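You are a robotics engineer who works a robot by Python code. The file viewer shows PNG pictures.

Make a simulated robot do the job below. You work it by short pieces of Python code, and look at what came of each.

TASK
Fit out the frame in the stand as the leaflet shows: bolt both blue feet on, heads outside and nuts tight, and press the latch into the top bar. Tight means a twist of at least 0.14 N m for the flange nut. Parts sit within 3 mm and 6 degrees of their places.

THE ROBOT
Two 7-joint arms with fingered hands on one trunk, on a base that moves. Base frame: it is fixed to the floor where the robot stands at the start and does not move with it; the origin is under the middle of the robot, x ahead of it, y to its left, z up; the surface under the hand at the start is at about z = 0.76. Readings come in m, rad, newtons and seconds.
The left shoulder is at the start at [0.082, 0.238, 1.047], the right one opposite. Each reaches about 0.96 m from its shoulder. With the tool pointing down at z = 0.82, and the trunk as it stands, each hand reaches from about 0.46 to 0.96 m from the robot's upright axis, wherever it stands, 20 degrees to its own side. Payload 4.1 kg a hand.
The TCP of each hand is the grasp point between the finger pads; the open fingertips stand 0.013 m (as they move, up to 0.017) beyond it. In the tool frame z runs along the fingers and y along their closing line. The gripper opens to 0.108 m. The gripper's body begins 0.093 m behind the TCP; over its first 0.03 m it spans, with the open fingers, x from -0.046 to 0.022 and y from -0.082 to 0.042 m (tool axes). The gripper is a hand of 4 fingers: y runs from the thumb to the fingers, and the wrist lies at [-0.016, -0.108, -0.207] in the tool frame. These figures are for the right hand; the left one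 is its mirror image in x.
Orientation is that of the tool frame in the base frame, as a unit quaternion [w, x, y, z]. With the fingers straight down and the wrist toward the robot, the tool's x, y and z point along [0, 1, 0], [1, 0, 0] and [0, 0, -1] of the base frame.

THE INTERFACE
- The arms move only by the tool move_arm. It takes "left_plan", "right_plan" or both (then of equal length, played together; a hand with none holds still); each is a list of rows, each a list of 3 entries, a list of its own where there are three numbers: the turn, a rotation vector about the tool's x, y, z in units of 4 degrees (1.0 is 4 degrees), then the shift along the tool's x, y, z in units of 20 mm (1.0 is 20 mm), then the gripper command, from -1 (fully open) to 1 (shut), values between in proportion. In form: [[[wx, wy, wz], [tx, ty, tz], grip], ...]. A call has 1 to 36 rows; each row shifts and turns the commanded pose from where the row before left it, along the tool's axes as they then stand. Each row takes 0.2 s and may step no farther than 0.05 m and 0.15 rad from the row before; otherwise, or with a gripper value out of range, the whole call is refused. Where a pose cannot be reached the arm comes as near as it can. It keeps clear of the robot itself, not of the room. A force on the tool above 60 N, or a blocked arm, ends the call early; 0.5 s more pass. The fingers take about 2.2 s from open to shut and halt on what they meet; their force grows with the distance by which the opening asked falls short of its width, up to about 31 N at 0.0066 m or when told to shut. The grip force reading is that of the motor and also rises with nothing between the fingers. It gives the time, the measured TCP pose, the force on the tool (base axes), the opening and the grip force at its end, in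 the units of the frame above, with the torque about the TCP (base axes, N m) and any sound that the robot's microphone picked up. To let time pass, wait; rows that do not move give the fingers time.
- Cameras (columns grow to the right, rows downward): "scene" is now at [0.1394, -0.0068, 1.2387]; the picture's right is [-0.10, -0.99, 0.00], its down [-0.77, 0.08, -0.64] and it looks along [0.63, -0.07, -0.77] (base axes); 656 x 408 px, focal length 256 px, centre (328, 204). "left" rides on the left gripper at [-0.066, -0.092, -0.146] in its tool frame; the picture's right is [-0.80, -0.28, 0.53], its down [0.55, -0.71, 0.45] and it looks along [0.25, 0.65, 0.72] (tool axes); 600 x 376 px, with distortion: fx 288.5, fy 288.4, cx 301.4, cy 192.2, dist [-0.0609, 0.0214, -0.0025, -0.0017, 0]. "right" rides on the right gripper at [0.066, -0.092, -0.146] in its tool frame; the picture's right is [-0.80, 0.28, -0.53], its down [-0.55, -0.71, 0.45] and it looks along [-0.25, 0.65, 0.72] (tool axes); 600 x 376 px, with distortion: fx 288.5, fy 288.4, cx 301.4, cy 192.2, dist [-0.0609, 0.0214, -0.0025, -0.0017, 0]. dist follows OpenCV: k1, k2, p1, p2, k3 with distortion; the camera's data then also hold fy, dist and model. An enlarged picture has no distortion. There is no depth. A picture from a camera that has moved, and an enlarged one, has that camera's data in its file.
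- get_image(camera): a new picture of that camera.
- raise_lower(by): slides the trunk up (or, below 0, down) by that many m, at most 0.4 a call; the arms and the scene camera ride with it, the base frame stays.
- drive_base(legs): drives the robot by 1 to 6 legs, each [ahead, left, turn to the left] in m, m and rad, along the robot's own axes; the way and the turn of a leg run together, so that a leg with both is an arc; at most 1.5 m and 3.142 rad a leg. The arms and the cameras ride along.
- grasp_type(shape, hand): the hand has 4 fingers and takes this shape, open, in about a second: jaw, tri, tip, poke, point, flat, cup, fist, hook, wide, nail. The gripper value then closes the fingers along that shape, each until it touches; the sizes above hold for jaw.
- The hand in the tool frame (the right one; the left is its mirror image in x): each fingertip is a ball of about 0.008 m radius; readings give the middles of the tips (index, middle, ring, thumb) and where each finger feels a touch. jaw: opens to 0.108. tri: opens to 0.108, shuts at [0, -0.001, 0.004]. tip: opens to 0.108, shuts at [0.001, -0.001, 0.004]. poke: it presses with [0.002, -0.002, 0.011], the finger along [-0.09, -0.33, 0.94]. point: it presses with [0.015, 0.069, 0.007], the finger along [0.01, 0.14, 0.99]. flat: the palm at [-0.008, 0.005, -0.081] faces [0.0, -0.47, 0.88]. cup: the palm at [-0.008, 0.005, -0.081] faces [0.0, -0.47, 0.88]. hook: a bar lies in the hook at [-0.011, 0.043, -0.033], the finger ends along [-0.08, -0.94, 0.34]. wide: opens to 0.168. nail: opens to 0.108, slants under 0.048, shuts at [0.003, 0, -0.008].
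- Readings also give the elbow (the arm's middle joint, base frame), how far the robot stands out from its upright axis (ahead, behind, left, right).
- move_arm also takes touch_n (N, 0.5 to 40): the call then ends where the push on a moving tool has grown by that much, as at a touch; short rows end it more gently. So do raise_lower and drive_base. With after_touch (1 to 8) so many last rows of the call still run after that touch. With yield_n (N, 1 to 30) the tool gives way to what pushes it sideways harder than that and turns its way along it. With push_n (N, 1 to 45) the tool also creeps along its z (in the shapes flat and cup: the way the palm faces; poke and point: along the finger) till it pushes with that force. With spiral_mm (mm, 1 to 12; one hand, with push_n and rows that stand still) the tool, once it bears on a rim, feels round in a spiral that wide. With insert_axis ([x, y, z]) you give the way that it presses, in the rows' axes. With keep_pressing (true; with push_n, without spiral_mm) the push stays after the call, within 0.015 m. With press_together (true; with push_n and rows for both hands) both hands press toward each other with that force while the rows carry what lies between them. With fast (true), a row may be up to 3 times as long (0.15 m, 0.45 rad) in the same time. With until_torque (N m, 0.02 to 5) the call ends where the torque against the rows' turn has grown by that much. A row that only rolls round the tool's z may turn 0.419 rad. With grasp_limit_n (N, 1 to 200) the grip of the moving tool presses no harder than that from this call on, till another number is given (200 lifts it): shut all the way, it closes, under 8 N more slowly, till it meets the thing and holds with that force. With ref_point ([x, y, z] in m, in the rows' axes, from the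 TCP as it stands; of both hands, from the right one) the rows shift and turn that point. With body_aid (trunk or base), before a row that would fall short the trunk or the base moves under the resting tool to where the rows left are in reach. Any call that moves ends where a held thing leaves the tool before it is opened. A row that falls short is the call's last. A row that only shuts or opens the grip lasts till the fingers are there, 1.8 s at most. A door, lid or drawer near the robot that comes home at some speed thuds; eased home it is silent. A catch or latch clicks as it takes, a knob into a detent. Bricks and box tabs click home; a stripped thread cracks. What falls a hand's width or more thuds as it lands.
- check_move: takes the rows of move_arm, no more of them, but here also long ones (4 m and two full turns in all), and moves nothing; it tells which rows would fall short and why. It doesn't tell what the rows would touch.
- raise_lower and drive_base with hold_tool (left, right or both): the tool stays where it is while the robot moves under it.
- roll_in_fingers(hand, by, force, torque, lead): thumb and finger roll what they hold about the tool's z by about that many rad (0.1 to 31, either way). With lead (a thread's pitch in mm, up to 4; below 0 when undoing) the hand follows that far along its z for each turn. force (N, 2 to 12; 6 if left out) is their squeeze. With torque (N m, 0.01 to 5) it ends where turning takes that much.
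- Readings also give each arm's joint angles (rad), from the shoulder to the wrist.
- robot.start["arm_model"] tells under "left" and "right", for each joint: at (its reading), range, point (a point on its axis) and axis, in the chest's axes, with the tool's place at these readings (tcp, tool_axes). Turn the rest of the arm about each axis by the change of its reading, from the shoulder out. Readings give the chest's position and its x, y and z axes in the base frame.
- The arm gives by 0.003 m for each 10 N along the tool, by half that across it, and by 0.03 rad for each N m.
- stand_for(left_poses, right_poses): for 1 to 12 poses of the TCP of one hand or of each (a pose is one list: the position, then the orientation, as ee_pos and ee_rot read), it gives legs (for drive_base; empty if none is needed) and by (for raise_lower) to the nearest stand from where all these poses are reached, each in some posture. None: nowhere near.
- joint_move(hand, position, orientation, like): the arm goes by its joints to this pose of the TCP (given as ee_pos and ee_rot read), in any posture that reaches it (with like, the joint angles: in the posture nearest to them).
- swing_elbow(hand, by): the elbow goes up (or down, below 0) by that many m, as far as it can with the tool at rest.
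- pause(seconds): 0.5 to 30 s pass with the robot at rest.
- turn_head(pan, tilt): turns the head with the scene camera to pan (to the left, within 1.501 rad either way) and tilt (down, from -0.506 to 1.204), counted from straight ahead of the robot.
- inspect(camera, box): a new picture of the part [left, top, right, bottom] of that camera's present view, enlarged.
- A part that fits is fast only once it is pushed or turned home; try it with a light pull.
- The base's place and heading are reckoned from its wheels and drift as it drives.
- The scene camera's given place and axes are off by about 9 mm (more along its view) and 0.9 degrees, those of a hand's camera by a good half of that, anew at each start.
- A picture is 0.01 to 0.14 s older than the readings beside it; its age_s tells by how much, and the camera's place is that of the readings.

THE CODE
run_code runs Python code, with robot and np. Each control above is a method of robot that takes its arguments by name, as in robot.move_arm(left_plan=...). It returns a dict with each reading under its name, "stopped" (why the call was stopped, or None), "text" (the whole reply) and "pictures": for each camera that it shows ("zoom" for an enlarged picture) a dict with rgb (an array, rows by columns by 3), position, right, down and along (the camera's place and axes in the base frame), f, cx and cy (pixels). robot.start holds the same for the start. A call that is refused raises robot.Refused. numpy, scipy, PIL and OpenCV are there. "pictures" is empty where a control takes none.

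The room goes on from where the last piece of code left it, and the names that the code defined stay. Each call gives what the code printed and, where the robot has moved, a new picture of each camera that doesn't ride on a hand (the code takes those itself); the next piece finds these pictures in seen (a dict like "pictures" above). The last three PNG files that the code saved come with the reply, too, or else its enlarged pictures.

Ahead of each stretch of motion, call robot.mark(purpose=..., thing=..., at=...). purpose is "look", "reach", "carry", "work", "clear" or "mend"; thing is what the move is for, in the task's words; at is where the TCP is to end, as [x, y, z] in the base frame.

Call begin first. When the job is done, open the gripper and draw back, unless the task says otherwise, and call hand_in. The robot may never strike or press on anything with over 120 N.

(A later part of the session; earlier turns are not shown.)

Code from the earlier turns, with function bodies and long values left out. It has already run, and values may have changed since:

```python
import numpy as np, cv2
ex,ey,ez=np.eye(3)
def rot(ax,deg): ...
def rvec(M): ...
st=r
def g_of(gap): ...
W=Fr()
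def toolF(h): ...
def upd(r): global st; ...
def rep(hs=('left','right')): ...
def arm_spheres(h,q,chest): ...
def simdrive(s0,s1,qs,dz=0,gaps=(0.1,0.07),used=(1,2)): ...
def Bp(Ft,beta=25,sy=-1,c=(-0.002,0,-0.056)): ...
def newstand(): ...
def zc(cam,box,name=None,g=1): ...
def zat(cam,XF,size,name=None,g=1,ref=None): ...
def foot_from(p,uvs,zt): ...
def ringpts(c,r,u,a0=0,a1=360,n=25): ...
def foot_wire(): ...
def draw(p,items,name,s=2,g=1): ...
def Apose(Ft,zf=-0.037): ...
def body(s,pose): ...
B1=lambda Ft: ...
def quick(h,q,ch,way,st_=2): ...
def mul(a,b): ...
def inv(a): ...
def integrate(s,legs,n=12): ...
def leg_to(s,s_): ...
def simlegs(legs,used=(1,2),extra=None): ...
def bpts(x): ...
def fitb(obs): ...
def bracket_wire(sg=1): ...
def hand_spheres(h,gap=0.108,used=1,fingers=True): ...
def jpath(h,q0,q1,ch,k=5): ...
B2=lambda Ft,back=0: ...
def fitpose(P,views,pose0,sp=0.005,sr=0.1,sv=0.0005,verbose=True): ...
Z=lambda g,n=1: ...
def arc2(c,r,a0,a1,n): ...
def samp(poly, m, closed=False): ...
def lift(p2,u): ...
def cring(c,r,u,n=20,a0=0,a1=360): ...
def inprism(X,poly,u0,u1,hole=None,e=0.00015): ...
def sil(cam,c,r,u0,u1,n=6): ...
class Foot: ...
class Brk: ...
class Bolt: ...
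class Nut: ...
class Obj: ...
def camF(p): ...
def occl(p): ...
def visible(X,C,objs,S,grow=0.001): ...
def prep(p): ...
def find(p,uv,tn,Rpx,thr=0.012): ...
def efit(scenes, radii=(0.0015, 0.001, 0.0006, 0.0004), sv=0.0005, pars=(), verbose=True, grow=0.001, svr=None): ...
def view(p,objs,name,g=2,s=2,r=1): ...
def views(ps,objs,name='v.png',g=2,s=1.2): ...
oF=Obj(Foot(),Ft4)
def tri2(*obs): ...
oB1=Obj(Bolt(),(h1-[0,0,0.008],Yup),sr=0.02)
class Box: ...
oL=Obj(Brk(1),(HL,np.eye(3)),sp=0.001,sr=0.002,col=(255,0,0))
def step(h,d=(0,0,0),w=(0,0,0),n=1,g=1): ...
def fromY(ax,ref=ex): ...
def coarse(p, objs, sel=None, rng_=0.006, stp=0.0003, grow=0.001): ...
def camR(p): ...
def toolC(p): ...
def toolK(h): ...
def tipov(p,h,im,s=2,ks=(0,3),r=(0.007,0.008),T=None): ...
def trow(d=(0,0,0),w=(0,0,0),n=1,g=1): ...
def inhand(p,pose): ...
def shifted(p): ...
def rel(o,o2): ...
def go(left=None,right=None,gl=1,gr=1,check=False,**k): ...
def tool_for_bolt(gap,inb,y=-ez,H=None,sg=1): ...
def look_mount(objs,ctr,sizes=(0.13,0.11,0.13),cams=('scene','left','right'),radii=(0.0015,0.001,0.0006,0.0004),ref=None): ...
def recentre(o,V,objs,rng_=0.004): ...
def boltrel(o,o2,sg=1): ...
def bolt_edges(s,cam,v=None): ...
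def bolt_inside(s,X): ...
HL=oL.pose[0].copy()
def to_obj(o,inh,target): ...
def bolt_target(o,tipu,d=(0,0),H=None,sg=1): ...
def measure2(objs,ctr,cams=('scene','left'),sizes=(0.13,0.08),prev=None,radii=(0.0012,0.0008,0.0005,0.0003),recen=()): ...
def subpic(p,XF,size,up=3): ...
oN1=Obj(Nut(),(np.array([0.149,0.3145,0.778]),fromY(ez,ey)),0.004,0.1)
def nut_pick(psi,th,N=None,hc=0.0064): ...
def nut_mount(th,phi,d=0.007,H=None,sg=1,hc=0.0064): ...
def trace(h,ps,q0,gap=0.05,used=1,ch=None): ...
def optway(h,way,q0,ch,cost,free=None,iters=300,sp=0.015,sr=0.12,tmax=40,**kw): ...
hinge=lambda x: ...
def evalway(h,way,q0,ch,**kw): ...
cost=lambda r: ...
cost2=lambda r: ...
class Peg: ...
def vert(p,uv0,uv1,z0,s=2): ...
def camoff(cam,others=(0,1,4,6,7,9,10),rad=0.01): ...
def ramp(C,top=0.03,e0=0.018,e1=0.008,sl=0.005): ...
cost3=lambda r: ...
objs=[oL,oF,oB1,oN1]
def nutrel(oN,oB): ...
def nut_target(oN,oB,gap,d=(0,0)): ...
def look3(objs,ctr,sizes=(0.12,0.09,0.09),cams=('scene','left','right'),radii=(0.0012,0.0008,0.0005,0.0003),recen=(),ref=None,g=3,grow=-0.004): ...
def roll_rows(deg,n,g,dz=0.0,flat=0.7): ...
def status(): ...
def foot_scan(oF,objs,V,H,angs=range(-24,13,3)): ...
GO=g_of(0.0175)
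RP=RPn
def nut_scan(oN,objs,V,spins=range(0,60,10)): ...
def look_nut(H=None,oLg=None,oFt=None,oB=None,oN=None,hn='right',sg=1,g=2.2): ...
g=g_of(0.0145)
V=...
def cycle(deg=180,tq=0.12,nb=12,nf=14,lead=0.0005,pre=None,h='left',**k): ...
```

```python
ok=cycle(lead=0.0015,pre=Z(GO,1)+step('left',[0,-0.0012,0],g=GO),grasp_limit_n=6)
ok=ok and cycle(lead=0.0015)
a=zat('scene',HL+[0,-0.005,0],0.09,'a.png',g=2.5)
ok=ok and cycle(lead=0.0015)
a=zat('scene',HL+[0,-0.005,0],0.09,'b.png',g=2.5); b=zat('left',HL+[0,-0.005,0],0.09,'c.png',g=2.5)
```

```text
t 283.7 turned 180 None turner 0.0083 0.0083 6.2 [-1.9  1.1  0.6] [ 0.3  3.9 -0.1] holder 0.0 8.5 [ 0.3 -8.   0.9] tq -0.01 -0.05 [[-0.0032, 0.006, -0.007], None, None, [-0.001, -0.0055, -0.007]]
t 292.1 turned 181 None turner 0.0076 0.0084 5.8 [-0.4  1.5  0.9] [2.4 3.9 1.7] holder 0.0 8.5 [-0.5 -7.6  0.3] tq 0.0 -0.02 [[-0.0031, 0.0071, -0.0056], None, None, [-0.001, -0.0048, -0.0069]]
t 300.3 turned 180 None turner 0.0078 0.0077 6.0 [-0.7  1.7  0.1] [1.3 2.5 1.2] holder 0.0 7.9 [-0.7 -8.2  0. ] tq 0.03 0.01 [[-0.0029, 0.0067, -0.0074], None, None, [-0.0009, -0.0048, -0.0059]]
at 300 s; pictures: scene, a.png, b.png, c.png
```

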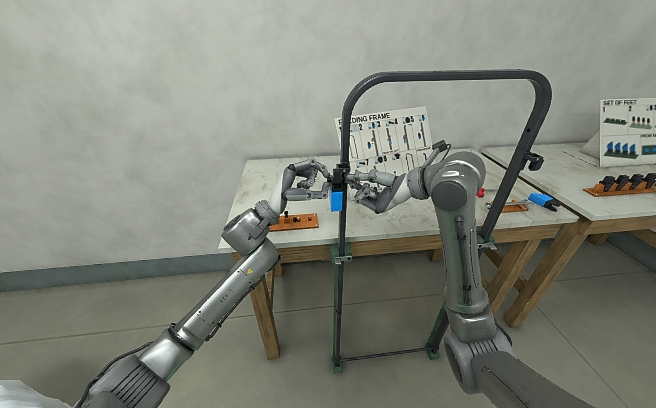

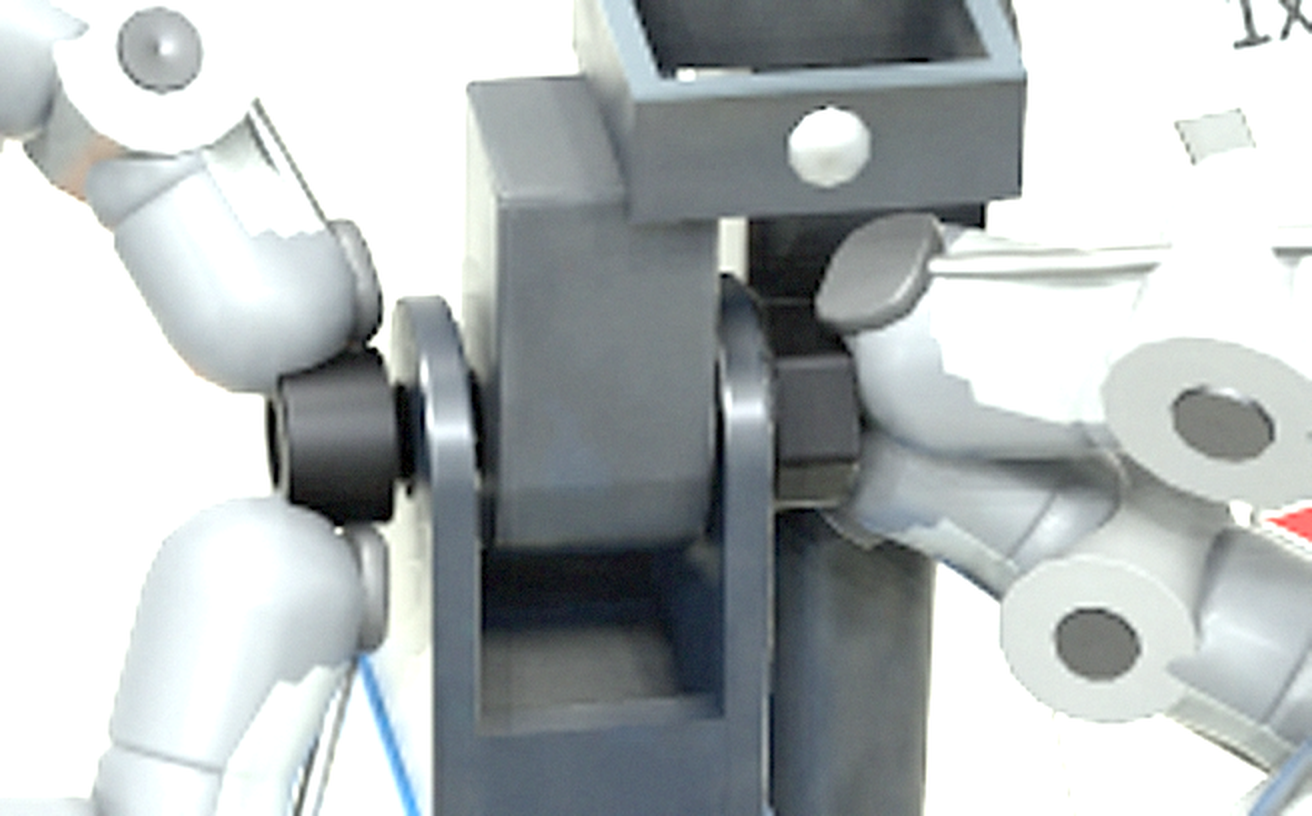

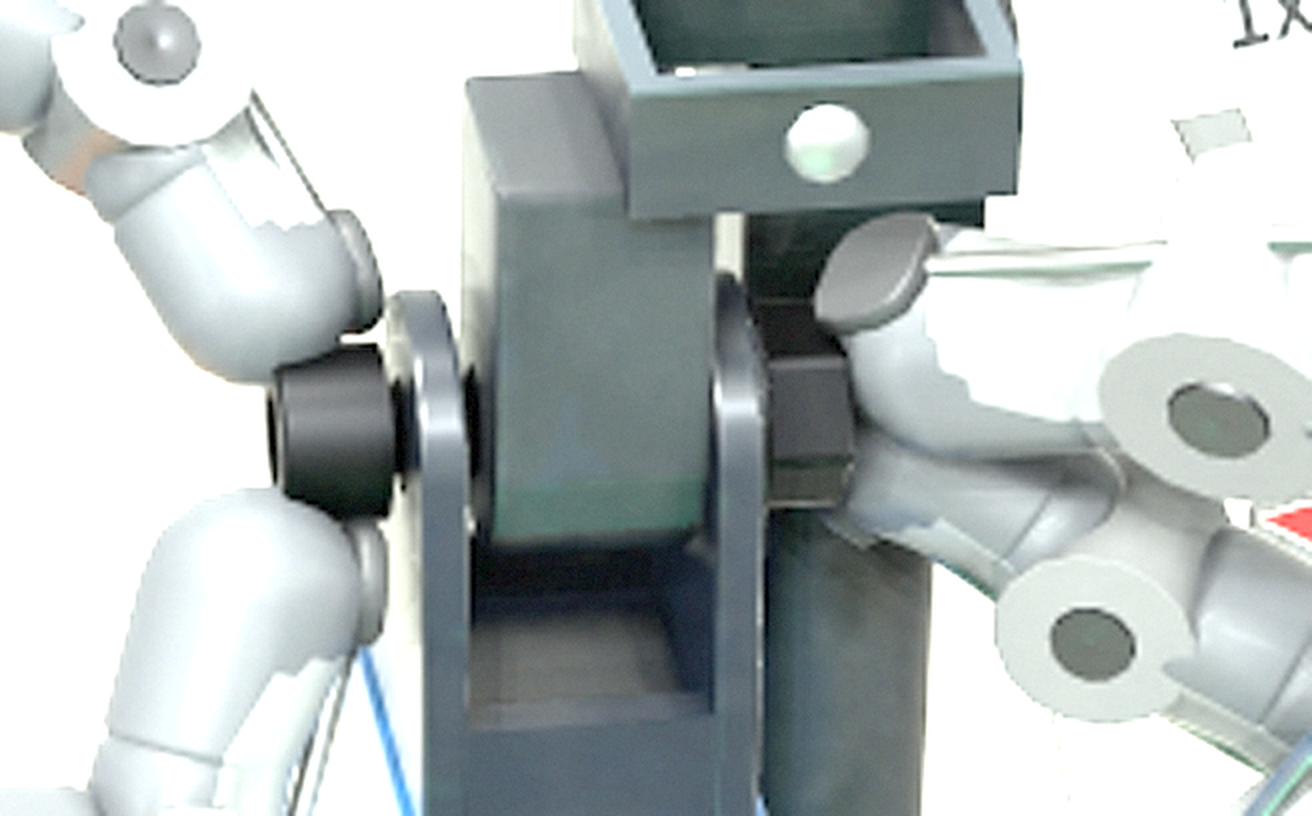

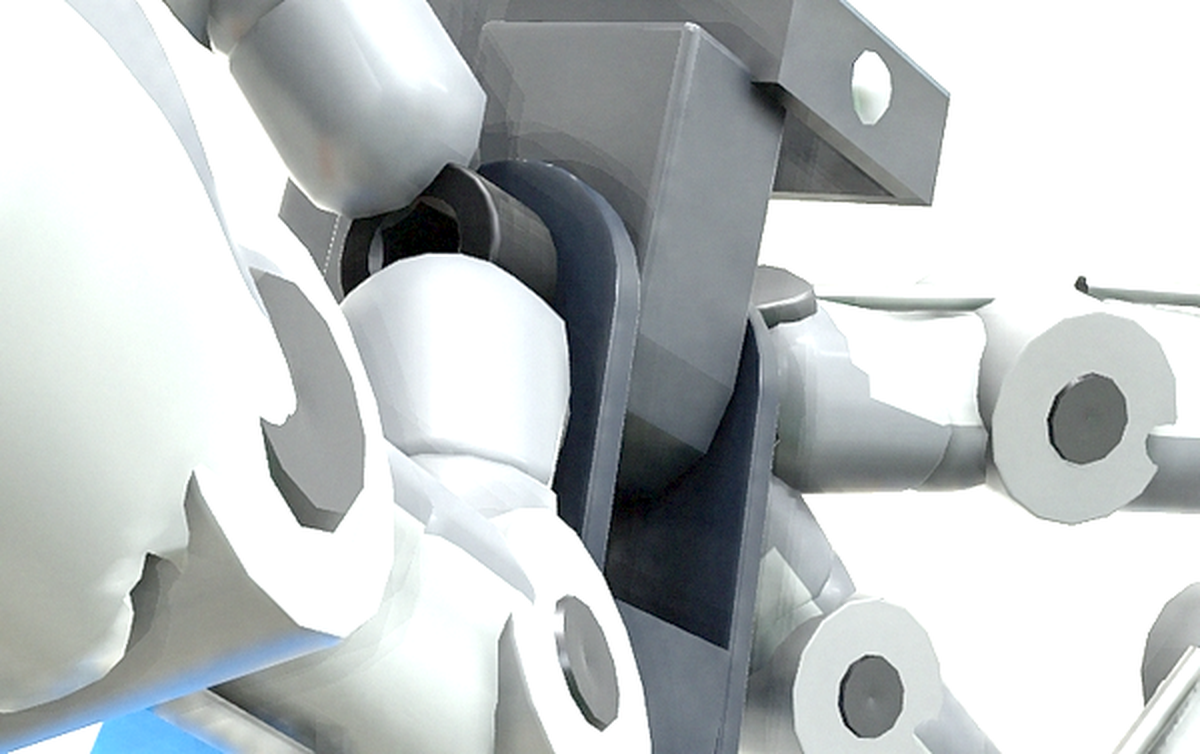

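```python
ok=cycle(lead=0.002,tq=0.1)
ok=ok and cycle(lead=0.002,tq=0.1)
a=zat('scene',HL+[0,-0.005,0],0.09,'b.png',g=2.5); b=zat('left',HL+[0,-0.005,0],0.09,'c.png',g=2.5); a=zat('scene',HL+[0,0,-0.03],0.22,'a.png',g=1.5)
```

```text
t 308.8 turned 180 None turner 0.0058 0.0052 5.2 [-0.4  2.4  0. ] [ 1.2  6.4 -0.1] holder 0.0001 7.6 [ 0.8 -8.6  0.2] tq 0.03 -0.0 [[-0.0024, 0.006, -0.0036], None, None, [-0.0005, -0.0053, -0.0021]]
t 317.2 turned 180 None turner 0.0074 0.0079 5.4 [-0.2  2.   0.6] [0.5 6.5 0.3] holder 0.0001 8.1 [ -0.3 -10.8   1.3] tq -0.01 -0.03 [[-0.0036, 0.0067, -0.0032], None, None, [-0.0006, -0.0063, -0.0036]]
at 317 s; pictures: scene, b.png, c.png, a.png
```

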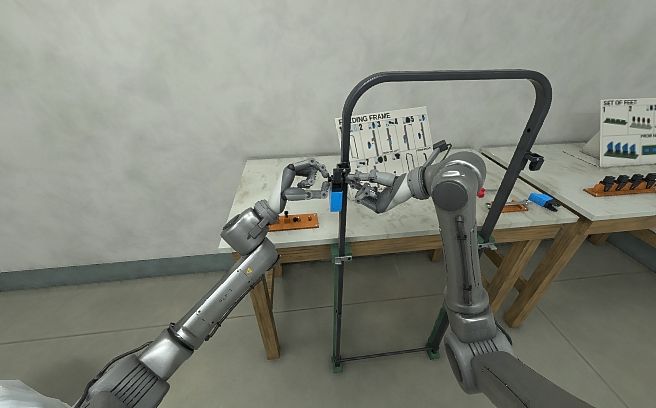

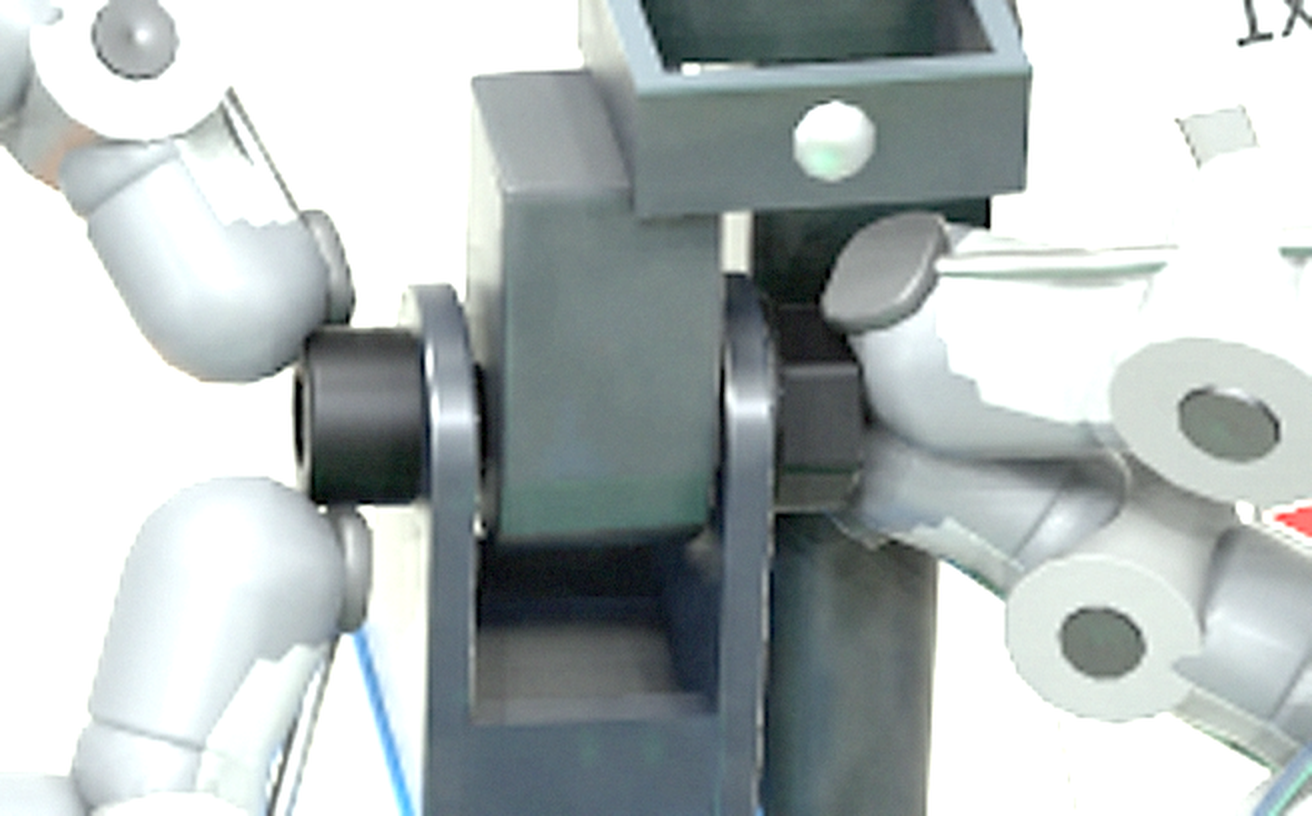

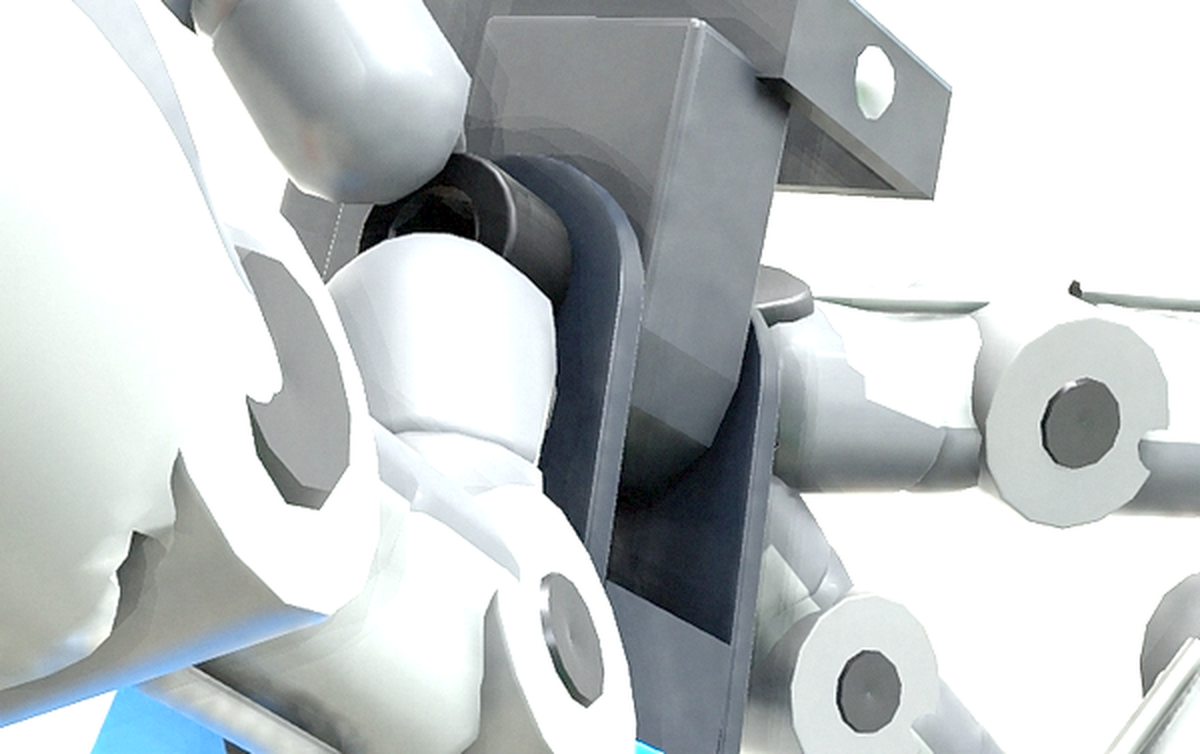

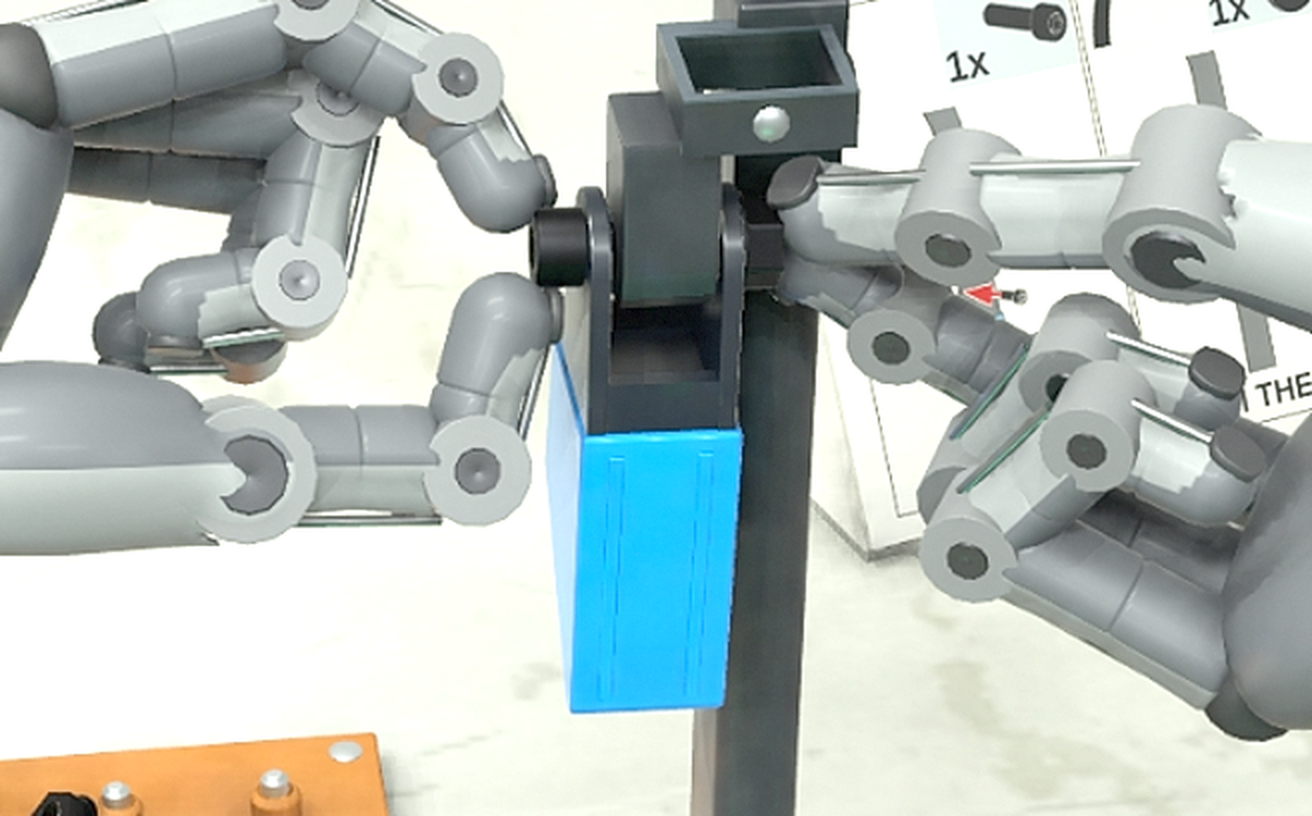

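```python
g=g_of(0.0145)
upd(robot.move_arm(right_plan=step('right',[0,-0.0015,-0.0005],g=g)+Z(g,1)))
upd(robot.move_arm(left_plan=step('left',[0,0.002,0],g=GO)+Z(GO,1)+roll_rows(-150,10,GO),ref_point=RP.tolist())); rep()
oB1.pose=(oL.pose[0]+[0,0.0125,-0.001],np.eye(3)); oN1.pose=(oL.pose[0]+[0,-0.0122,-0.001],oN1.pose[1]); oF.pose=(oL.pose[0]+[0,0.0,-0.002],rot(ey,2))
a,b,c=look_nut()
```

```text
t 321.5 stopped: None [('right_touch', [None, None, None, [0.0003, -0.0263, -0.001]])]
left F [-0.0027  0.2704  0.9972] y [-0.094 -0.001 -0.996] z [ 0.001 -1.     0.001] gap 0.0182 gf 0.1 force(F) [-0.1 -0.2 -0.1] tq [ 0.02 -0.    0.04] q [ 1.3   0.76 -0.88  1.73  1.92 -1.03  2.77] elbow [-0.22  0.74  1.04]
right F [-0.0027  0.2274  0.9927] y [ 0.239  0.022 -0.971] z [0.495 0.858 0.141] gap 0.014 gf 0.2 force(F) [ 0.6 -2.  -4.3] tq [ 0.08 -0.03  0.03] q [ 0.64  0.28  0.07  2.2   0.97 -1.7   2.8 ] elbow [-0.33  0.03  0.77]
foot (array([-0.38,  0.77, -2.34]), array([-0.94,  1.47, -0.21]))
bolt head [ 0.17 13.15 -1.56] nut face [  0.03 -11.73  -1.8 ] nut axis [-1.3  1.1] GAP LEFT 0.18 mm
head in hand [-3.2  2.7  3.1] nut in hand [-5.7 -3.1 15.2]
at 327 s; pictures: scene, a.png, b.png, c.png
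```

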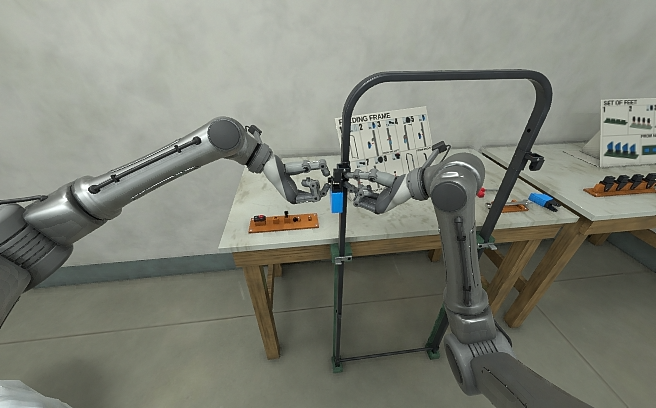

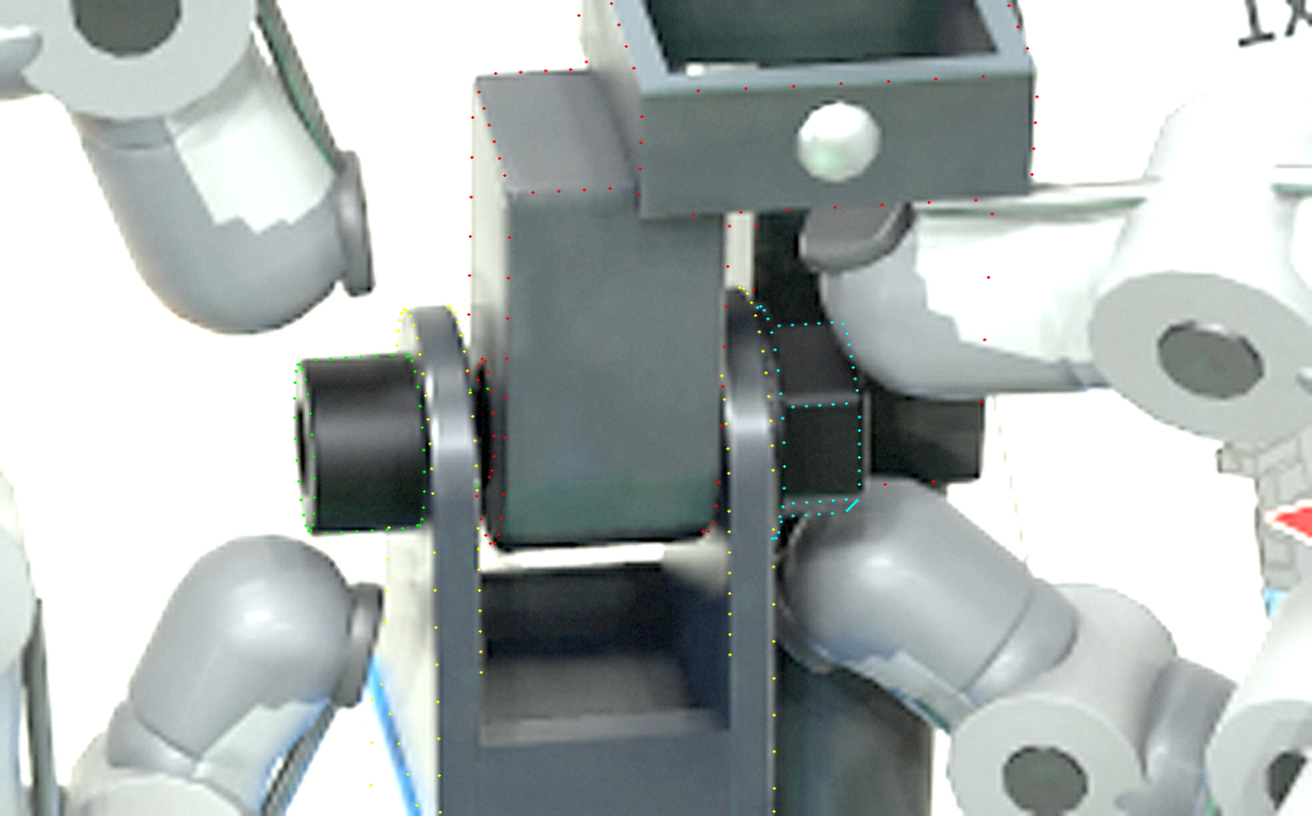

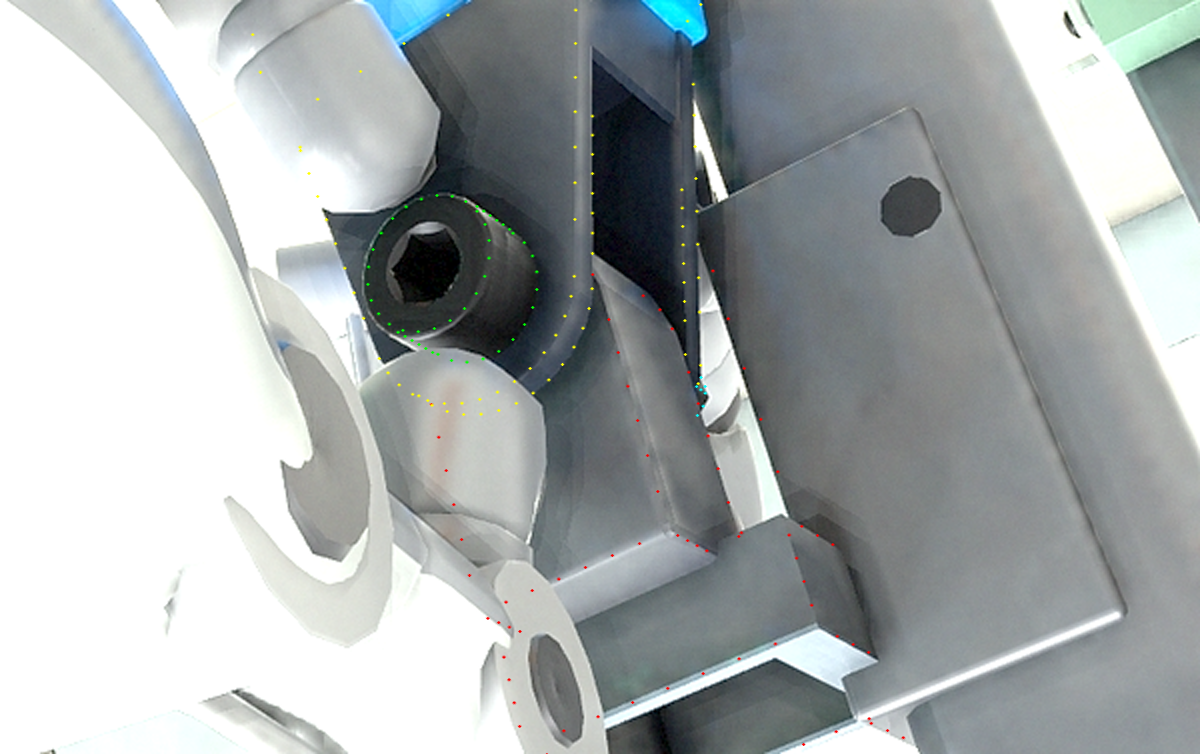

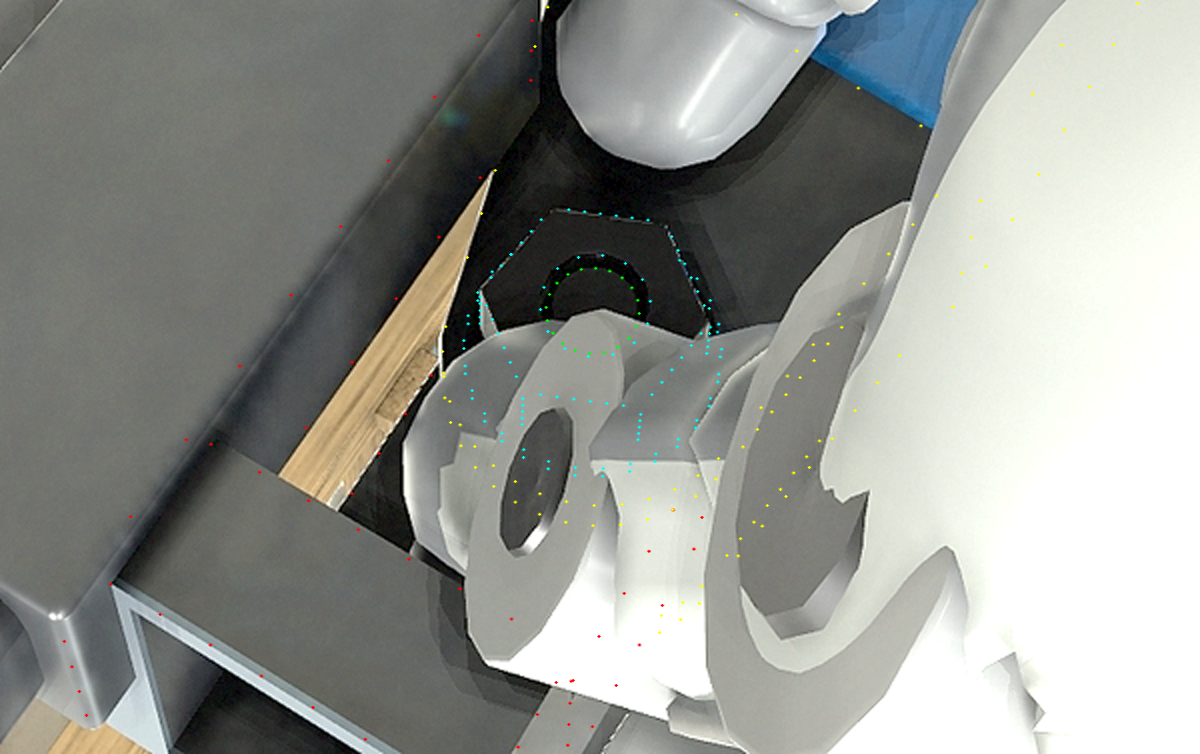

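```python
g=g_of(0.0112)
upd(robot.move_arm(right_plan=Z(g,1)+step('right',[0,0.0045,0],n=3,g=g)+Z(1,1),left_plan=Z(GO,1)+step('left',[0,-0.0032,-0.0005],n=3,g=g_of(0.014))+Z(1,1),grasp_limit_n=5)); rep()
a=zat('scene',HL+[0,-0.005,0],0.09,'a.png',g=2.5); b=zat('left',HL+[0,0.005,0],0.09,'b.png',g=2.5); c=zat('right',HL+[0,-0.015,0],0.07,'c.png',g=3.5)
```

```text
t 331.7 stopped: None [('left_touch', [[-0.0039, 0.0078, -0.0049], None, None, [-0.0042, -0.0062, -0.0071]]), ('right_touch', [[-0.0015, 0.0078, 0.0077], None, None, [-0.0008, -0.0092, 0.0055]])]
left F [-0.0041  0.2657  0.9971] y [-0.091 -0.    -0.996] z [ 0.001 -1.     0.   ] gap 0.0113 gf 2.6 force(F) [-0.1  1.1 -0.2] tq [-0.01  0.02 -0.04] q [ 1.3   0.75 -0.89  1.73  1.92 -1.03  2.77] elbow [-0.22  0.74  1.03]
right F [-0.0029  0.2297  0.9933] y [ 0.238  0.022 -0.971] z [0.494 0.858 0.141] gap 0.0117 gf 5.4 force(F) [ 0.1 -5.8  0.5] tq [ 0.02 -0.03  0.01] q [ 0.64  0.27  0.06  2.2   0.96 -1.7   2.81] elbow [-0.33  0.03  0.78]
at 332 s; pictures: scene, a.png, b.png, c.png
```

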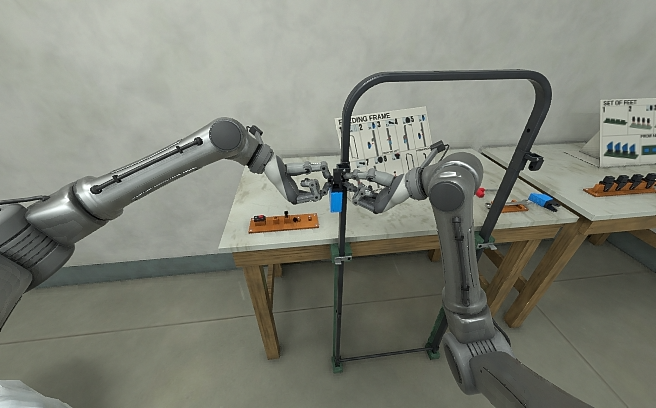

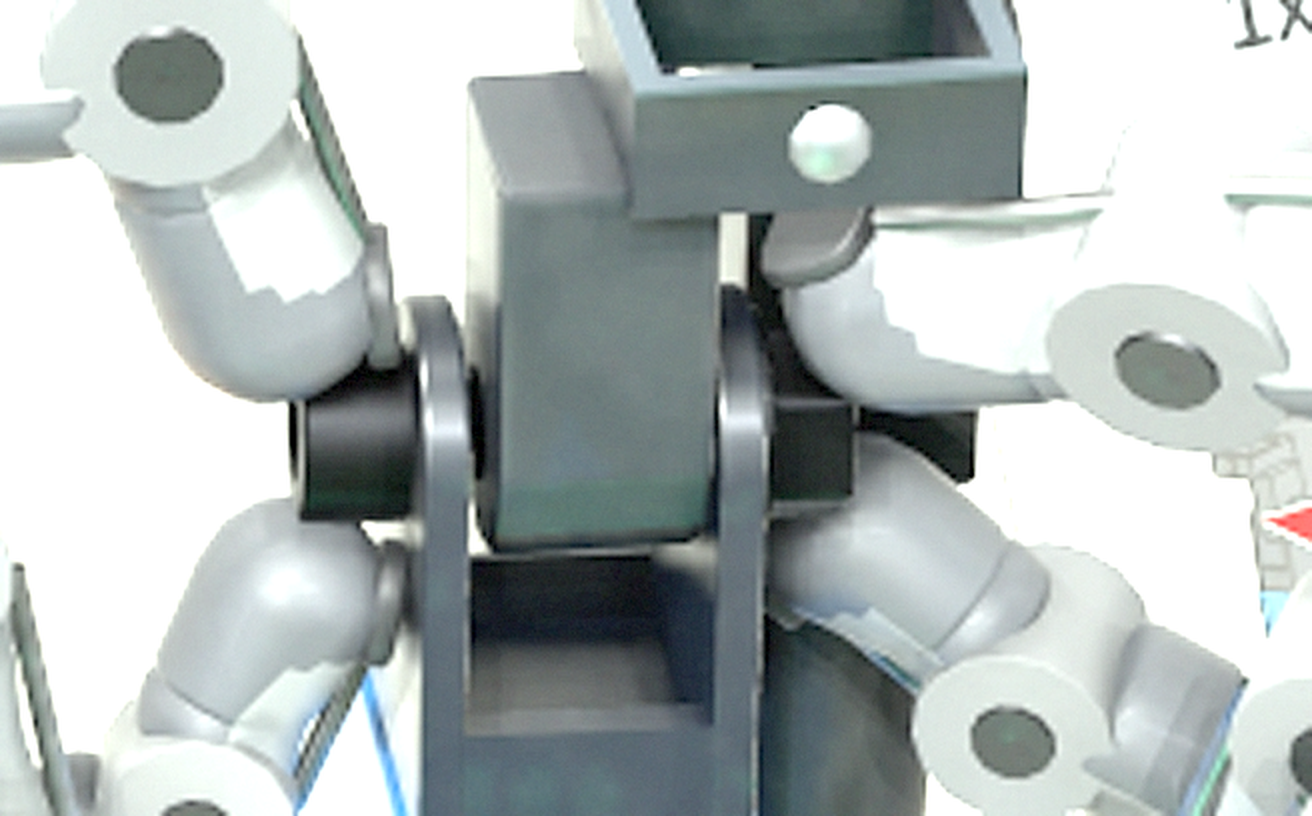

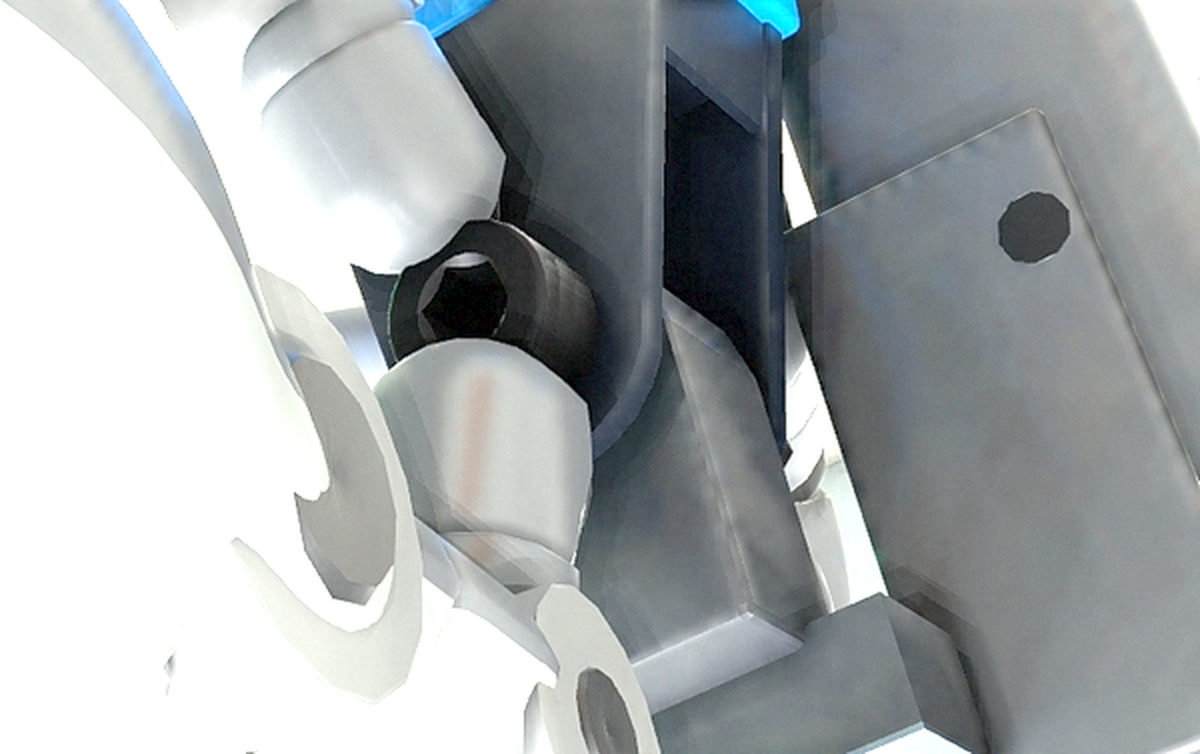

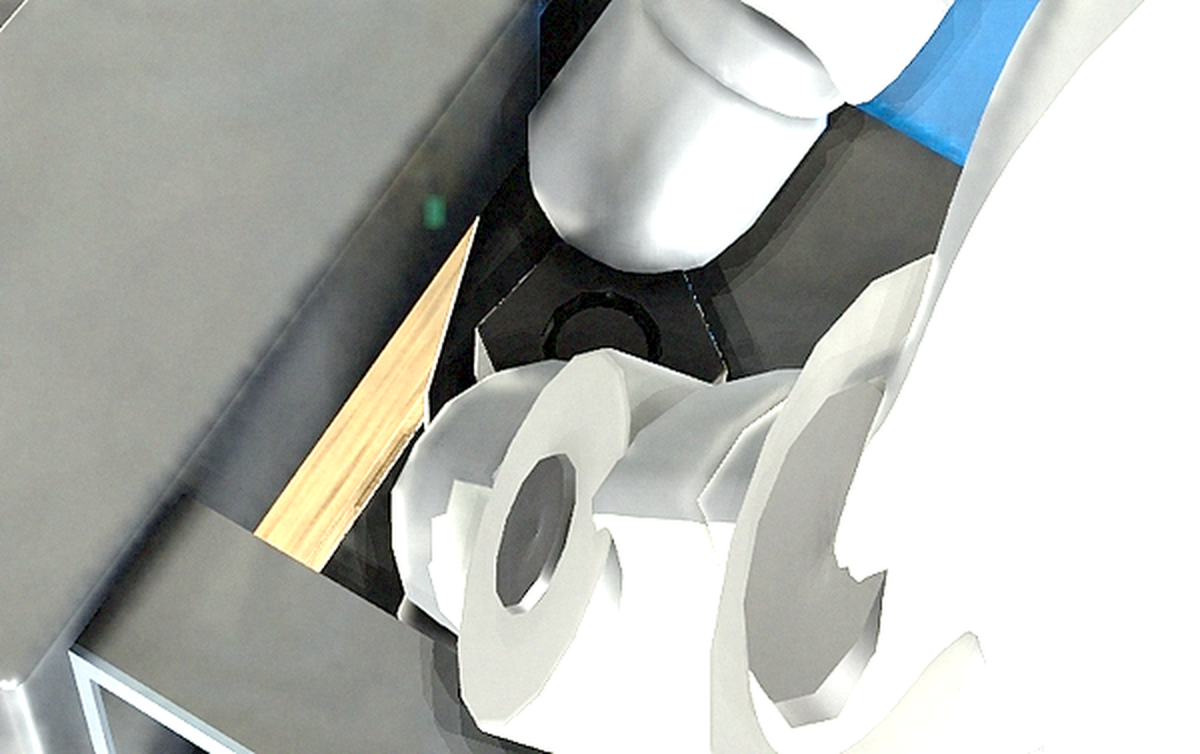

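```python
upd(robot.move_arm(right_plan=step('right',[0,0.004,0.0012],n=4)+Z(1,2),left_plan=step('left',[0,-0.007,0.0012],n=4)+Z(1,2),grasp_limit_n=9)); rep(); print(st['left_fingertips'],st['right_fingertips'])
a=zat('scene',HL+[0,-0.005,0],0.09,'a.png',g=2.5); b=zat('left',HL+[0,0.005,0],0.09,'b.png',g=2.5); c=zat('right',HL+[0,-0.015,0],0.07,'c.png',g=3.5)
```

```text
t 333.4 stopped: None [('left_touch', [[-0.0057, 0.0061, -0.0047], None, None, [-0.0037, -0.0072, -0.0085]]), ('right_touch', [[-0.0014, 0.0089, 0.008], None, None, [-0.0006, -0.0091, 0.004]])]
left F [-0.0029  0.2642  0.9971] y [-0.094  0.002 -0.996] z [ 0.004 -1.    -0.002] gap 0.0121 gf 8.6 force(F) [-0.7 12.6  0. ] tq [0.05 0.   0.09] q [ 1.31  0.75 -0.89  1.73  1.91 -1.03  2.78] elbow [-0.22  0.74  1.04]
right F [-0.0032  0.2288  0.9929] y [ 0.237  0.019 -0.971] z [0.502 0.854 0.139] gap 0.0104 gf 8.7 force(F) [  0.2 -16.9  -0.6] tq [-0.06  0.04 -0.05] q [ 0.64  0.27  0.06  2.21  0.96 -1.7   2.82] elbow [-0.33  0.03  0.78]
[[-0.002, 0.0098, -0.0101], [0.0081, -0.0017, -0.0633], [0.0269, -0.0035, -0.0708], [-0.0023, -0.013, -0.0106]] [[0.0016, 0.0109, 0.0033], [-0.009, -0.0031, -0.0613], [-0.0261, -0.0049, -0.0699], [0.0006, -0.013, 0.0034]]
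at 333 s; pictures: scene, a.png, b.png, c.png
```

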